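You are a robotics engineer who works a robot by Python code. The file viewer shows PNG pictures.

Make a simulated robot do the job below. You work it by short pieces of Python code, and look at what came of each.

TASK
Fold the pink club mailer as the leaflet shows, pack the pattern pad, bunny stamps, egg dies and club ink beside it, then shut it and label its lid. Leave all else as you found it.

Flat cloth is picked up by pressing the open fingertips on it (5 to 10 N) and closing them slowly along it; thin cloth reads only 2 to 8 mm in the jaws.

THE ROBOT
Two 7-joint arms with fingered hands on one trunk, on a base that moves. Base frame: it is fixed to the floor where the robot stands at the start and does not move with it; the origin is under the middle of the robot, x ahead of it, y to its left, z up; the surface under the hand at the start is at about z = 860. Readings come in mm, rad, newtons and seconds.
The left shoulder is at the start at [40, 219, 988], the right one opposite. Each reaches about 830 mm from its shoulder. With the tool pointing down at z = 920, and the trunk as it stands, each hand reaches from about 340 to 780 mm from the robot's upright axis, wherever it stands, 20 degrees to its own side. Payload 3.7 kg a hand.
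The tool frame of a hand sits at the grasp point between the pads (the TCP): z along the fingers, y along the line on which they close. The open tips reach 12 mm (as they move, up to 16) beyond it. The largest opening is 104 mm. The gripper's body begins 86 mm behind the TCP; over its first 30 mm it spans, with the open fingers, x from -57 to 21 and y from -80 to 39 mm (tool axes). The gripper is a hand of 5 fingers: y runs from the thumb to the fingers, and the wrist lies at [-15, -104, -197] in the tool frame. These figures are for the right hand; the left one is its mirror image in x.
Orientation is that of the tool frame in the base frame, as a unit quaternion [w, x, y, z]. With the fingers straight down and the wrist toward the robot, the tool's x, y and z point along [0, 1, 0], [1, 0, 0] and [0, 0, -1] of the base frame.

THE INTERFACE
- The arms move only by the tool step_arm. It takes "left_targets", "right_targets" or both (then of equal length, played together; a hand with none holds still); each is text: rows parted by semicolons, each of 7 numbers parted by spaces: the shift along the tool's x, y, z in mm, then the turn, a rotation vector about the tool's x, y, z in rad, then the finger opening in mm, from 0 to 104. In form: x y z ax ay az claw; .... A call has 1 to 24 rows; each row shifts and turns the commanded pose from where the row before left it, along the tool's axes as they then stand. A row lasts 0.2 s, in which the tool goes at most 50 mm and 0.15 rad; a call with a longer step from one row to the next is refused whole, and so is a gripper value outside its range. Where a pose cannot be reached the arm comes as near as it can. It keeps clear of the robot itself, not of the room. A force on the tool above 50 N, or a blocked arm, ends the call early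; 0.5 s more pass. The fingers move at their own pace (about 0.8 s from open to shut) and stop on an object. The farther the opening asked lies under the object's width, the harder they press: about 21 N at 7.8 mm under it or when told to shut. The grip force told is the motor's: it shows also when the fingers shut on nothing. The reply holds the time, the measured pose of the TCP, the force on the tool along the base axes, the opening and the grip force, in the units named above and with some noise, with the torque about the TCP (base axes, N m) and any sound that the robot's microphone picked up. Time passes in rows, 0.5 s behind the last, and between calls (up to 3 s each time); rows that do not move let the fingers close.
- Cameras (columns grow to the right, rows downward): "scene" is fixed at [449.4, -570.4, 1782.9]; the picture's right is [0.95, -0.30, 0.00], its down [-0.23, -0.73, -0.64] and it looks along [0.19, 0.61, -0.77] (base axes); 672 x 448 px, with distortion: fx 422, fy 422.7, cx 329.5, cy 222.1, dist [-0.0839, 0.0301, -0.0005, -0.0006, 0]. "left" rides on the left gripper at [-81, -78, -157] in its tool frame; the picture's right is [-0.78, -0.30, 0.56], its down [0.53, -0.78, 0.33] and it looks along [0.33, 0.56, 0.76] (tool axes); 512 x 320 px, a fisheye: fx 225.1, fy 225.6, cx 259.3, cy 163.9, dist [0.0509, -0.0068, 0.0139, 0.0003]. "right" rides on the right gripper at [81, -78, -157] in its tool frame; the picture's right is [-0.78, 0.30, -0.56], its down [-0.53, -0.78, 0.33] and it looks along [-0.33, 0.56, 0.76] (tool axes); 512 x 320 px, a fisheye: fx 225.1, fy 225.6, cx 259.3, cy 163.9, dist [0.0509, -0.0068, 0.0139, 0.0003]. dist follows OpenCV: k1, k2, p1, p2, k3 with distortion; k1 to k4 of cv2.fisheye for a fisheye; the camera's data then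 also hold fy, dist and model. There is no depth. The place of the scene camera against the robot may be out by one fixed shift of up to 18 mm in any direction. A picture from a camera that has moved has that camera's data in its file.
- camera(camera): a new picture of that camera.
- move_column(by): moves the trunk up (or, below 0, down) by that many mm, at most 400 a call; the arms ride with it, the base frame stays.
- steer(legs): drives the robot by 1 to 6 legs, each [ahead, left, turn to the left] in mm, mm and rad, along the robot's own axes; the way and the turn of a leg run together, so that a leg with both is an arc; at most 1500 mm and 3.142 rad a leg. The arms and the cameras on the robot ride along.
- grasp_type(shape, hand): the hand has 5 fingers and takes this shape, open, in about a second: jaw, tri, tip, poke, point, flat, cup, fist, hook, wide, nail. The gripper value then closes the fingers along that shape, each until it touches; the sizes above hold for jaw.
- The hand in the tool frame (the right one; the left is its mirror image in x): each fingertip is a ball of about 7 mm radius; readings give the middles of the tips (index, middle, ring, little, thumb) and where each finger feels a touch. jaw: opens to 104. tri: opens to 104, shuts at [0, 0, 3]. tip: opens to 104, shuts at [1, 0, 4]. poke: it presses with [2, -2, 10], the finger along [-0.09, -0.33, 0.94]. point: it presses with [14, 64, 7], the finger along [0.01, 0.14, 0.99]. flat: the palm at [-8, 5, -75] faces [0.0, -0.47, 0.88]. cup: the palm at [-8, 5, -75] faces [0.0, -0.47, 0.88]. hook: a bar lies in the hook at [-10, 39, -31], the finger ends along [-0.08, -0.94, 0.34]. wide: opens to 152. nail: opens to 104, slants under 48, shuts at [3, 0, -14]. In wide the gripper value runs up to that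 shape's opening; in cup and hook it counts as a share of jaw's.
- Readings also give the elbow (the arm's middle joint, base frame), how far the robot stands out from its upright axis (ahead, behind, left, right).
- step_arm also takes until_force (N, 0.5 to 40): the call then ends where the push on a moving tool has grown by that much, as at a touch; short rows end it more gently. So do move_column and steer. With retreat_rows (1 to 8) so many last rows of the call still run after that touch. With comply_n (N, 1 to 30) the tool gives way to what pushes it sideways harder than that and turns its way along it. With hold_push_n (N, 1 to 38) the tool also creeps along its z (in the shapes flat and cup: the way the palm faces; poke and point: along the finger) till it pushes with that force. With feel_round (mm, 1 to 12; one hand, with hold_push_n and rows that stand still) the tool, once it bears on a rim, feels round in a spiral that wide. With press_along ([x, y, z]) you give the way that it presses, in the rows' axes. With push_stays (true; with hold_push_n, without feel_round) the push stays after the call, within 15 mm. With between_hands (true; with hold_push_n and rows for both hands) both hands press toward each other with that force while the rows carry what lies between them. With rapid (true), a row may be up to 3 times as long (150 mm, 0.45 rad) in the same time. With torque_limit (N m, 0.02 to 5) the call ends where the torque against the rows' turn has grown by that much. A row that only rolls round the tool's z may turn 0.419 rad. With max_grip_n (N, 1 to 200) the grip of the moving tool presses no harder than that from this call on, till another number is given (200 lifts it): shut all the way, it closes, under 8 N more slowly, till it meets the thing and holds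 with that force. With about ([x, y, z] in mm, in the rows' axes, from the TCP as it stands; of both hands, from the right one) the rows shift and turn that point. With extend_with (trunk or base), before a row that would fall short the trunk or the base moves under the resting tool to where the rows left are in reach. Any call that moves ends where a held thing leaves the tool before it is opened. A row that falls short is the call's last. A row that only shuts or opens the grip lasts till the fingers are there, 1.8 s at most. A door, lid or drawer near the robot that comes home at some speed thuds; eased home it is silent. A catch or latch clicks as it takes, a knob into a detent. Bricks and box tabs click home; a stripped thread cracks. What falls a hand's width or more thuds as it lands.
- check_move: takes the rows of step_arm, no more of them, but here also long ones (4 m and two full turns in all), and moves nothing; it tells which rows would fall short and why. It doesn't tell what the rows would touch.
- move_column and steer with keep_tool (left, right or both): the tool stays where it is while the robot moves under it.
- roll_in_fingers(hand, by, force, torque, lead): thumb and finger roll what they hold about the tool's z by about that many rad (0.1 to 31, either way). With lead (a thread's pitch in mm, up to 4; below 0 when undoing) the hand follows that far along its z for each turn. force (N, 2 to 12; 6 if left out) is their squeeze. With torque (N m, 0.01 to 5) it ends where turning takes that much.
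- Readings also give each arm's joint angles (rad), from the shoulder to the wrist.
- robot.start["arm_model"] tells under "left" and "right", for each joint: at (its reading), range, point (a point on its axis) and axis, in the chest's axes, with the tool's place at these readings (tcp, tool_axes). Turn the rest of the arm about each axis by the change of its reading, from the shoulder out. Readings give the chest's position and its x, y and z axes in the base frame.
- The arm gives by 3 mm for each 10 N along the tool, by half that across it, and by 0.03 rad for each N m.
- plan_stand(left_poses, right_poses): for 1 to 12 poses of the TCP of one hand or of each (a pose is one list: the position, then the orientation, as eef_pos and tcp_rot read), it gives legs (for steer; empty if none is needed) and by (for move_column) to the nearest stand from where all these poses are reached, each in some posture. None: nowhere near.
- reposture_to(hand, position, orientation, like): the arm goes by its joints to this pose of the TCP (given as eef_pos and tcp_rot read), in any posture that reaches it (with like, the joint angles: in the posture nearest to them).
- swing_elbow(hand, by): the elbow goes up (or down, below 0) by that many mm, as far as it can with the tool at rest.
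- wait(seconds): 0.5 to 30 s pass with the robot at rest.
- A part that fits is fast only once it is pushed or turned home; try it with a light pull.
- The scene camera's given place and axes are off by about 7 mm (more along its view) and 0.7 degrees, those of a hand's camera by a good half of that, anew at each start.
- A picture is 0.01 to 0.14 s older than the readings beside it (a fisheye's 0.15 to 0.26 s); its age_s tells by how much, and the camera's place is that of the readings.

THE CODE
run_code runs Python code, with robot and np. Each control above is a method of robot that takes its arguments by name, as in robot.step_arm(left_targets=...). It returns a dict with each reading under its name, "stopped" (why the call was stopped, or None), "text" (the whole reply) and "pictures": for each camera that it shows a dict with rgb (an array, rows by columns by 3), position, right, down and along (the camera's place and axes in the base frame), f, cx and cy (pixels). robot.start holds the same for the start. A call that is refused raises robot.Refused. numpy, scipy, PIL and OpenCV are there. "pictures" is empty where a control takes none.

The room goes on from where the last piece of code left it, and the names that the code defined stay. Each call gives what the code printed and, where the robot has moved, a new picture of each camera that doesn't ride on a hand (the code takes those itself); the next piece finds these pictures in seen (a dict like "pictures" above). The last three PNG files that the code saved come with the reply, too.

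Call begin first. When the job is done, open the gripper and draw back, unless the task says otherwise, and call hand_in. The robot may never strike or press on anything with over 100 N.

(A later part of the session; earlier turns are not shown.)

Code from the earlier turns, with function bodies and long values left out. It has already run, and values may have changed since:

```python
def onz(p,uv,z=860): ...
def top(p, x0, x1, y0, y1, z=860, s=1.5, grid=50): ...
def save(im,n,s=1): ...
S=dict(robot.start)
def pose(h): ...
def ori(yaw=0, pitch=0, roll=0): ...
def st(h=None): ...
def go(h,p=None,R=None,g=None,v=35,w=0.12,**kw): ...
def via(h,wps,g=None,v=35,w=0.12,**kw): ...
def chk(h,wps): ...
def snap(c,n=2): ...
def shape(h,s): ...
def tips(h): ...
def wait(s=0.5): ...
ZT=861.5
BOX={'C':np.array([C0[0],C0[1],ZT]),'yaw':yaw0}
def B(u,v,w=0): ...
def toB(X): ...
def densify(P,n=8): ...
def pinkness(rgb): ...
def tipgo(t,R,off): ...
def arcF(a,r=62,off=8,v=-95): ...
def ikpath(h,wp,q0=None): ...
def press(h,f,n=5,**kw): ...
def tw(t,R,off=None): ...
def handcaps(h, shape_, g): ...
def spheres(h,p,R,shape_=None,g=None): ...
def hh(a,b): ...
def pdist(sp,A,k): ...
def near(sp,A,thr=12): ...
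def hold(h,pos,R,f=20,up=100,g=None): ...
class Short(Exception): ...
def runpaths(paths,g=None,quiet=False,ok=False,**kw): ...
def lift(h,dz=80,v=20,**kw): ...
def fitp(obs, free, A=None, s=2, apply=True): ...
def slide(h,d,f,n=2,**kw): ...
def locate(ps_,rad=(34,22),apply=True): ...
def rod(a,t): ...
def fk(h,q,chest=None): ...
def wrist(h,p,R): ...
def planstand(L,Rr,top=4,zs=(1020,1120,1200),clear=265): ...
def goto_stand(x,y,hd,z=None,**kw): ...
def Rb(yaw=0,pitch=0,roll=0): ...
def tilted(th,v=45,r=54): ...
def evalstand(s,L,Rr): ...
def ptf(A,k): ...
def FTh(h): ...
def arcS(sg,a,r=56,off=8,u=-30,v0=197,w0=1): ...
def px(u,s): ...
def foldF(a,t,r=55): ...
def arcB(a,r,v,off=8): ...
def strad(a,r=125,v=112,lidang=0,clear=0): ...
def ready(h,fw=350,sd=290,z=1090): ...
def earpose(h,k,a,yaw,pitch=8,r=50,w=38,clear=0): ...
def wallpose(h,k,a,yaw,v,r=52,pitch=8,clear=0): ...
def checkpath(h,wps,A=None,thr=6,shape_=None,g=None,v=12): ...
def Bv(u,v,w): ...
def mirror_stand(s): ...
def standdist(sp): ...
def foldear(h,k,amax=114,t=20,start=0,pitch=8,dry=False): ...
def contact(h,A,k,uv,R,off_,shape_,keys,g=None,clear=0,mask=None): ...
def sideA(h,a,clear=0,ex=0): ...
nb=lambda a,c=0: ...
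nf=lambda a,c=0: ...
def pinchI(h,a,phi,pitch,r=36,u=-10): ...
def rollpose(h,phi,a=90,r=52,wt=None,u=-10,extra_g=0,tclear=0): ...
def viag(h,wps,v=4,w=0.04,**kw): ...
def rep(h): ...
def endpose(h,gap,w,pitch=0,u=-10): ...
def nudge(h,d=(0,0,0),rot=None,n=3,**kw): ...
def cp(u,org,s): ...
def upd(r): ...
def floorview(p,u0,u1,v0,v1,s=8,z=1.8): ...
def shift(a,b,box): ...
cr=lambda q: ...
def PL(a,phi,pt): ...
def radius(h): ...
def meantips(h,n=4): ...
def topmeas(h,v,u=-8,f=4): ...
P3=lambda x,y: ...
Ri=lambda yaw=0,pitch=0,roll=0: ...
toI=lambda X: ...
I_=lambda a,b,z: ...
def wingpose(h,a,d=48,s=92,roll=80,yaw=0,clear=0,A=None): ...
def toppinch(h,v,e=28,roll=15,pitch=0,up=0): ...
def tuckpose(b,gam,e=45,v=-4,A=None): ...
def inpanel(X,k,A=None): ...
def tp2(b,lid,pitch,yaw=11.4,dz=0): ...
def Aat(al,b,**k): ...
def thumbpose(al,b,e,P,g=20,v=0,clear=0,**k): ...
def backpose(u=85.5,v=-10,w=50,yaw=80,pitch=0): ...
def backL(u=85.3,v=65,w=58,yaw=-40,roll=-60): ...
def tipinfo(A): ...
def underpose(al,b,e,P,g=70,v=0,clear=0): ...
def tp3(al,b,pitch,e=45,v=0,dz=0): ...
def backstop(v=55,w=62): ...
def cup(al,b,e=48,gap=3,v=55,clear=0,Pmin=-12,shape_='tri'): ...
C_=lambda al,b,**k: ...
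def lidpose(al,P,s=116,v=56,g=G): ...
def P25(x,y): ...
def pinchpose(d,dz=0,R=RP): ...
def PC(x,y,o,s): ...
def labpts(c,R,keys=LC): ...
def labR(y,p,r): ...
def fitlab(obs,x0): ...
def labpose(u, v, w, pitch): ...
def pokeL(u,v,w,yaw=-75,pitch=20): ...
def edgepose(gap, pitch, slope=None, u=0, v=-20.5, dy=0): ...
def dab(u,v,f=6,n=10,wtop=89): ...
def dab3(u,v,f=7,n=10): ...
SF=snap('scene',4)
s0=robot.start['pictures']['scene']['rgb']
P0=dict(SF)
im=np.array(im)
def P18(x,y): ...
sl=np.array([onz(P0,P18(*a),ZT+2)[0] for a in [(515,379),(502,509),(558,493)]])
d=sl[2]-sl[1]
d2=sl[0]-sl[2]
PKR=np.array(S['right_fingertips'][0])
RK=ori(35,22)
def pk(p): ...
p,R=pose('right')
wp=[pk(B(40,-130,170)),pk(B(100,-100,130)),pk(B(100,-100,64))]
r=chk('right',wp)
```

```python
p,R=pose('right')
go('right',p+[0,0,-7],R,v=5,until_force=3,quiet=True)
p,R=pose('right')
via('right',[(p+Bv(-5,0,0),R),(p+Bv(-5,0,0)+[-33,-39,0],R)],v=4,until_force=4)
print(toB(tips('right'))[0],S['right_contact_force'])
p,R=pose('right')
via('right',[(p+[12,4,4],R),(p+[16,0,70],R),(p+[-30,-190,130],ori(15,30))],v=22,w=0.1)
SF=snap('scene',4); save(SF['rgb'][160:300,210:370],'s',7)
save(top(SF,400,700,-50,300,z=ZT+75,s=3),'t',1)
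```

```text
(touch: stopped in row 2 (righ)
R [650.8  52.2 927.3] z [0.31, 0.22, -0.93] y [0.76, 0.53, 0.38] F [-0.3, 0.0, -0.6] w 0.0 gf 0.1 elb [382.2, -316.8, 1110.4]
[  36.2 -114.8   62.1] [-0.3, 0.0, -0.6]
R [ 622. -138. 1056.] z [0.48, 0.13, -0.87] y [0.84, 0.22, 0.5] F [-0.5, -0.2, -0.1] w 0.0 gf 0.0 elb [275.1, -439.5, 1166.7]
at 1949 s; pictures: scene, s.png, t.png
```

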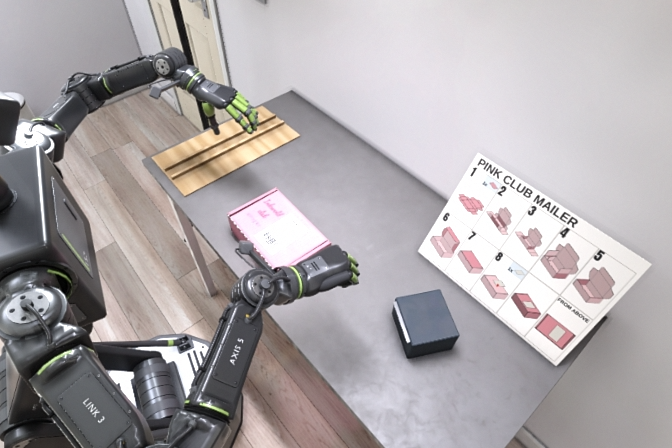

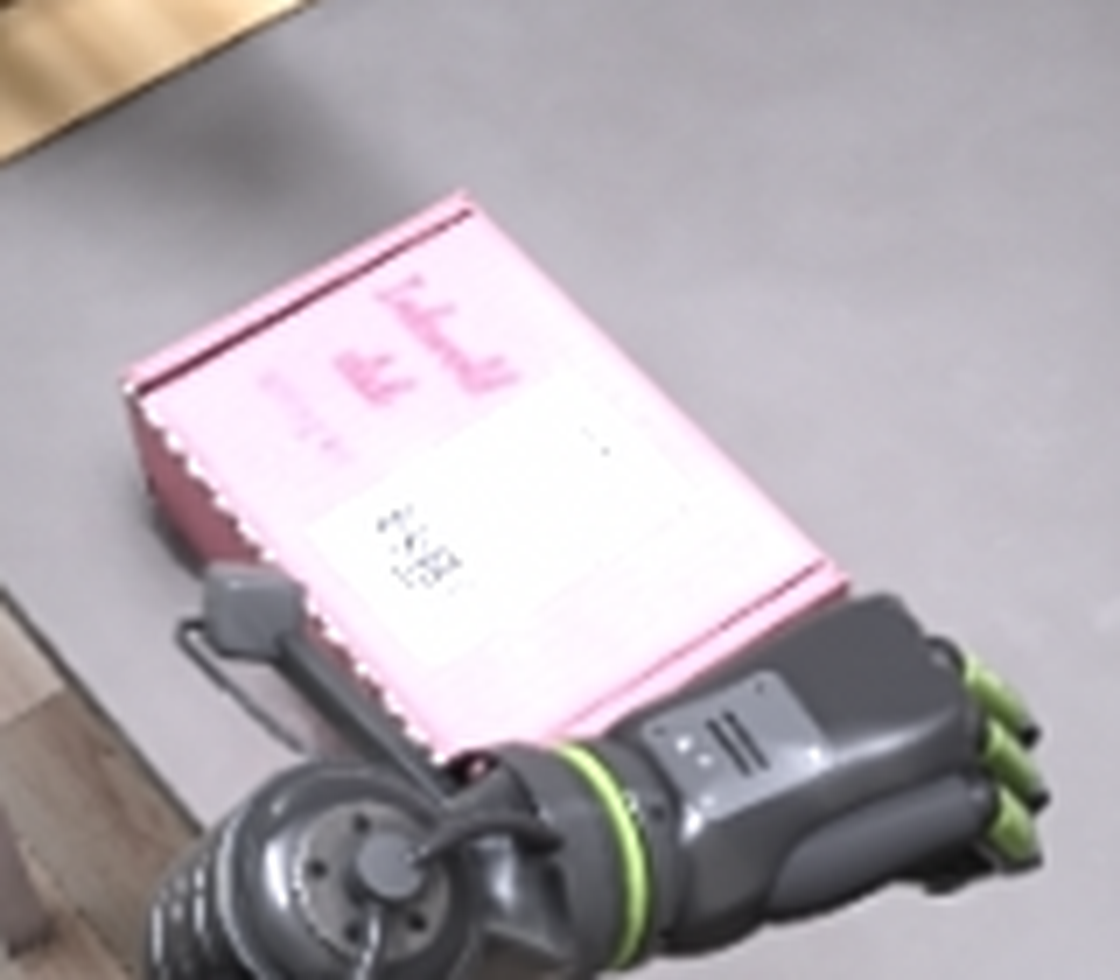

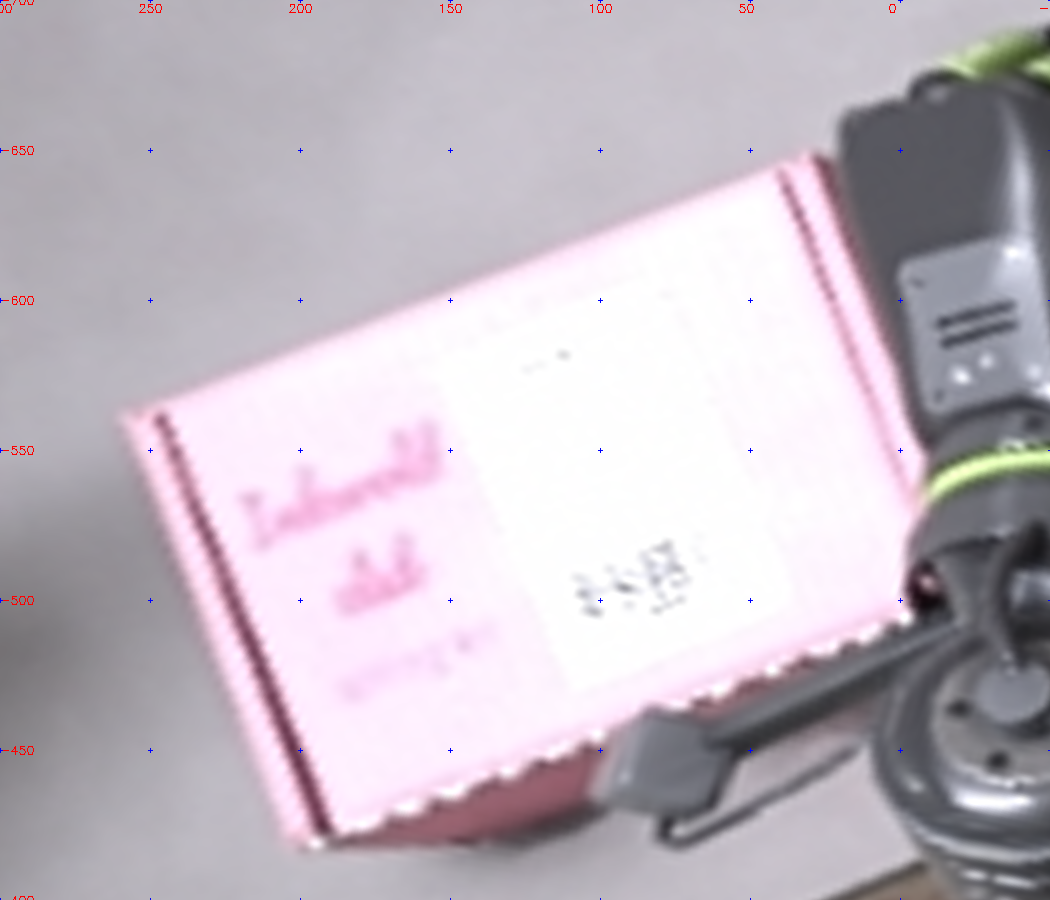

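```python
goto_stand(-110,15,8)
shape('right','jaw')
wait(10)
SF=snap('scene',4); save(SF['rgb'][165:305,205:365],'s',7)
q=snap('right',3); save(q['rgb'],'r',2.5)
q=snap('left',3); save(q['rgb'],'l',2.5)
st('left');st('right')
```

```text
stand [-109.3, 15.2, 0.137] [-108.0, 16.0, 1187.4]
L [ 350.3  307.6 1087.9] z [0.25, -0.23, -0.94] y [0.7, -0.63, 0.34] F [1.3, -0.3, 0.0] w 95.8 gf 0.1 elb [-16.6, 541.9, 1136.2]
R [ 474.8 -178.1 1056. ] z [0.48, 0.11, -0.87] y [0.85, 0.2, 0.5] F [-0.2, 0.4, -0.2] w 99.1 gf 0.0 elb [115.3, -470.3, 1169.3]
at 1965 s; pictures: scene, s.png, r.png, l.png
```

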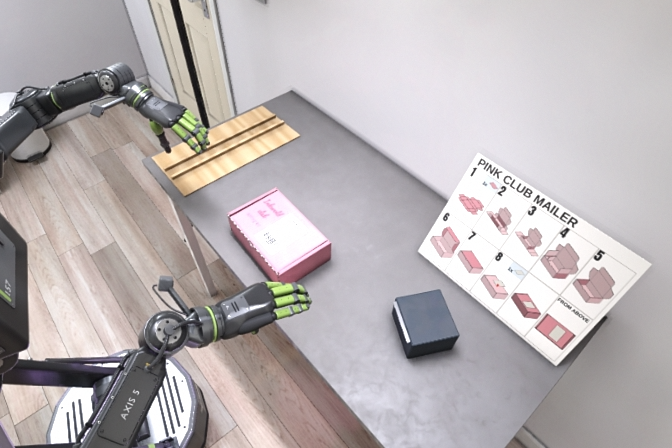

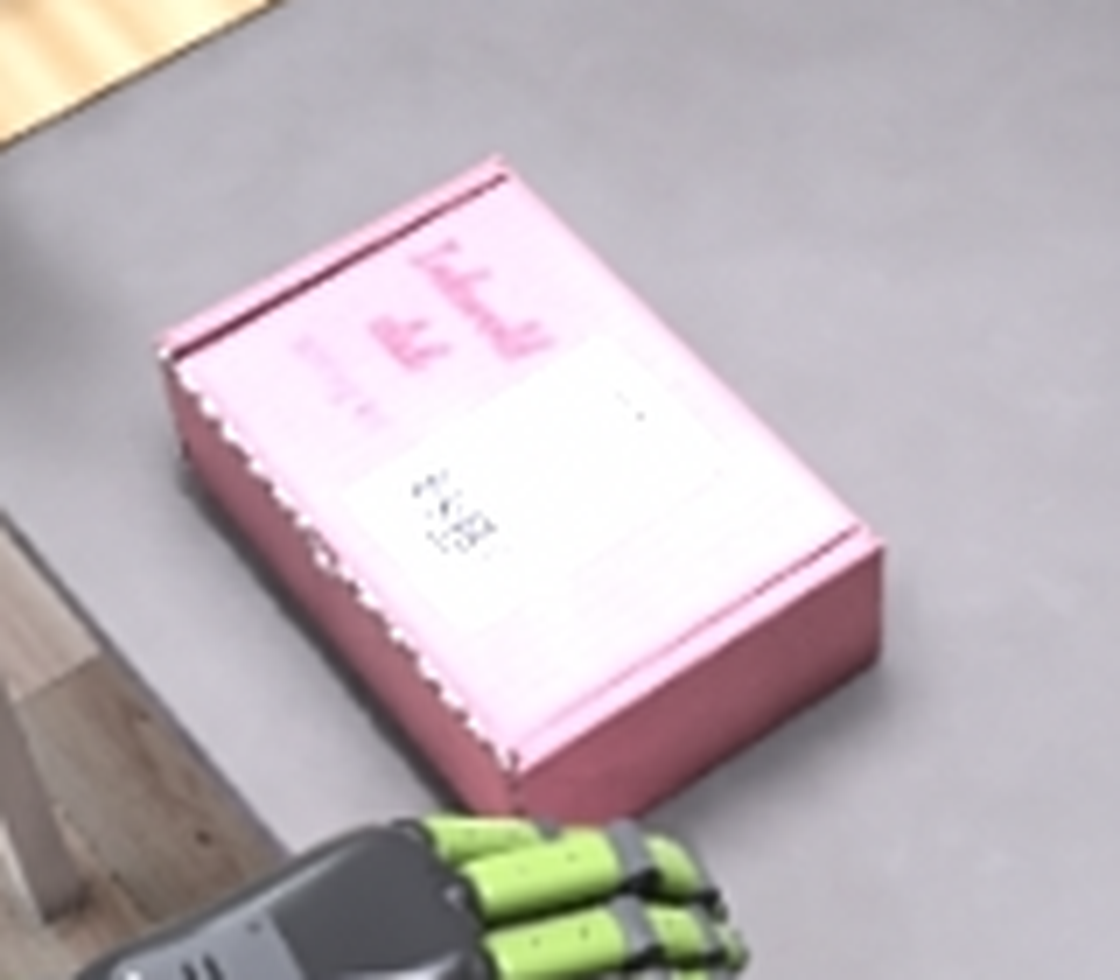

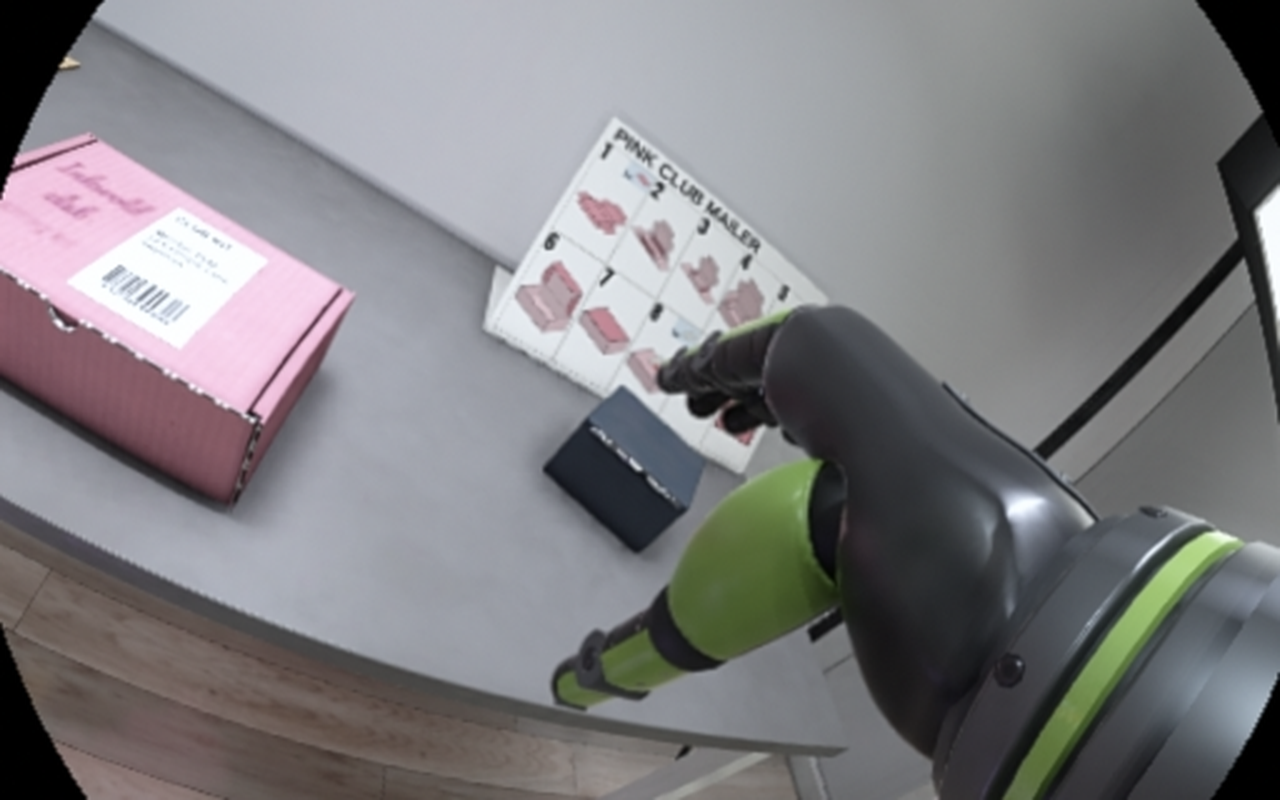

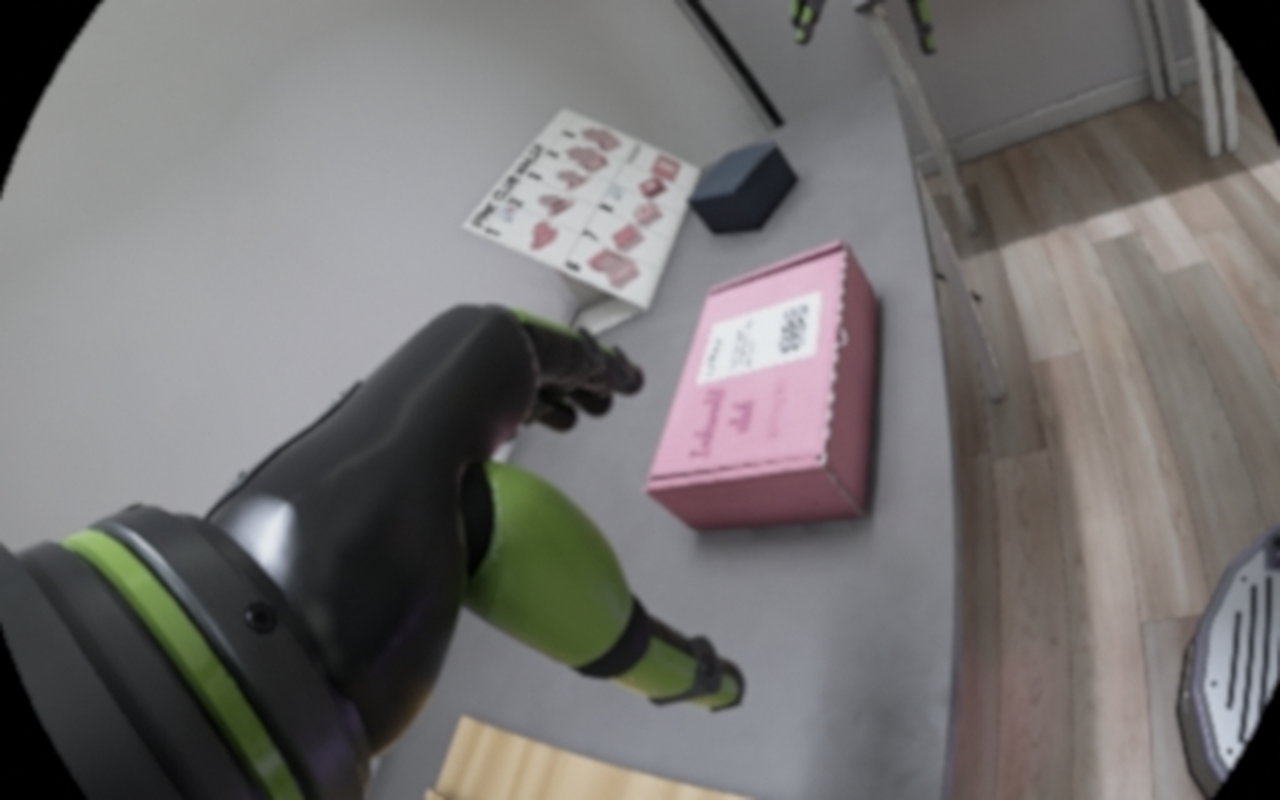

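Request:
hand_in()

```text
Handed in.
```

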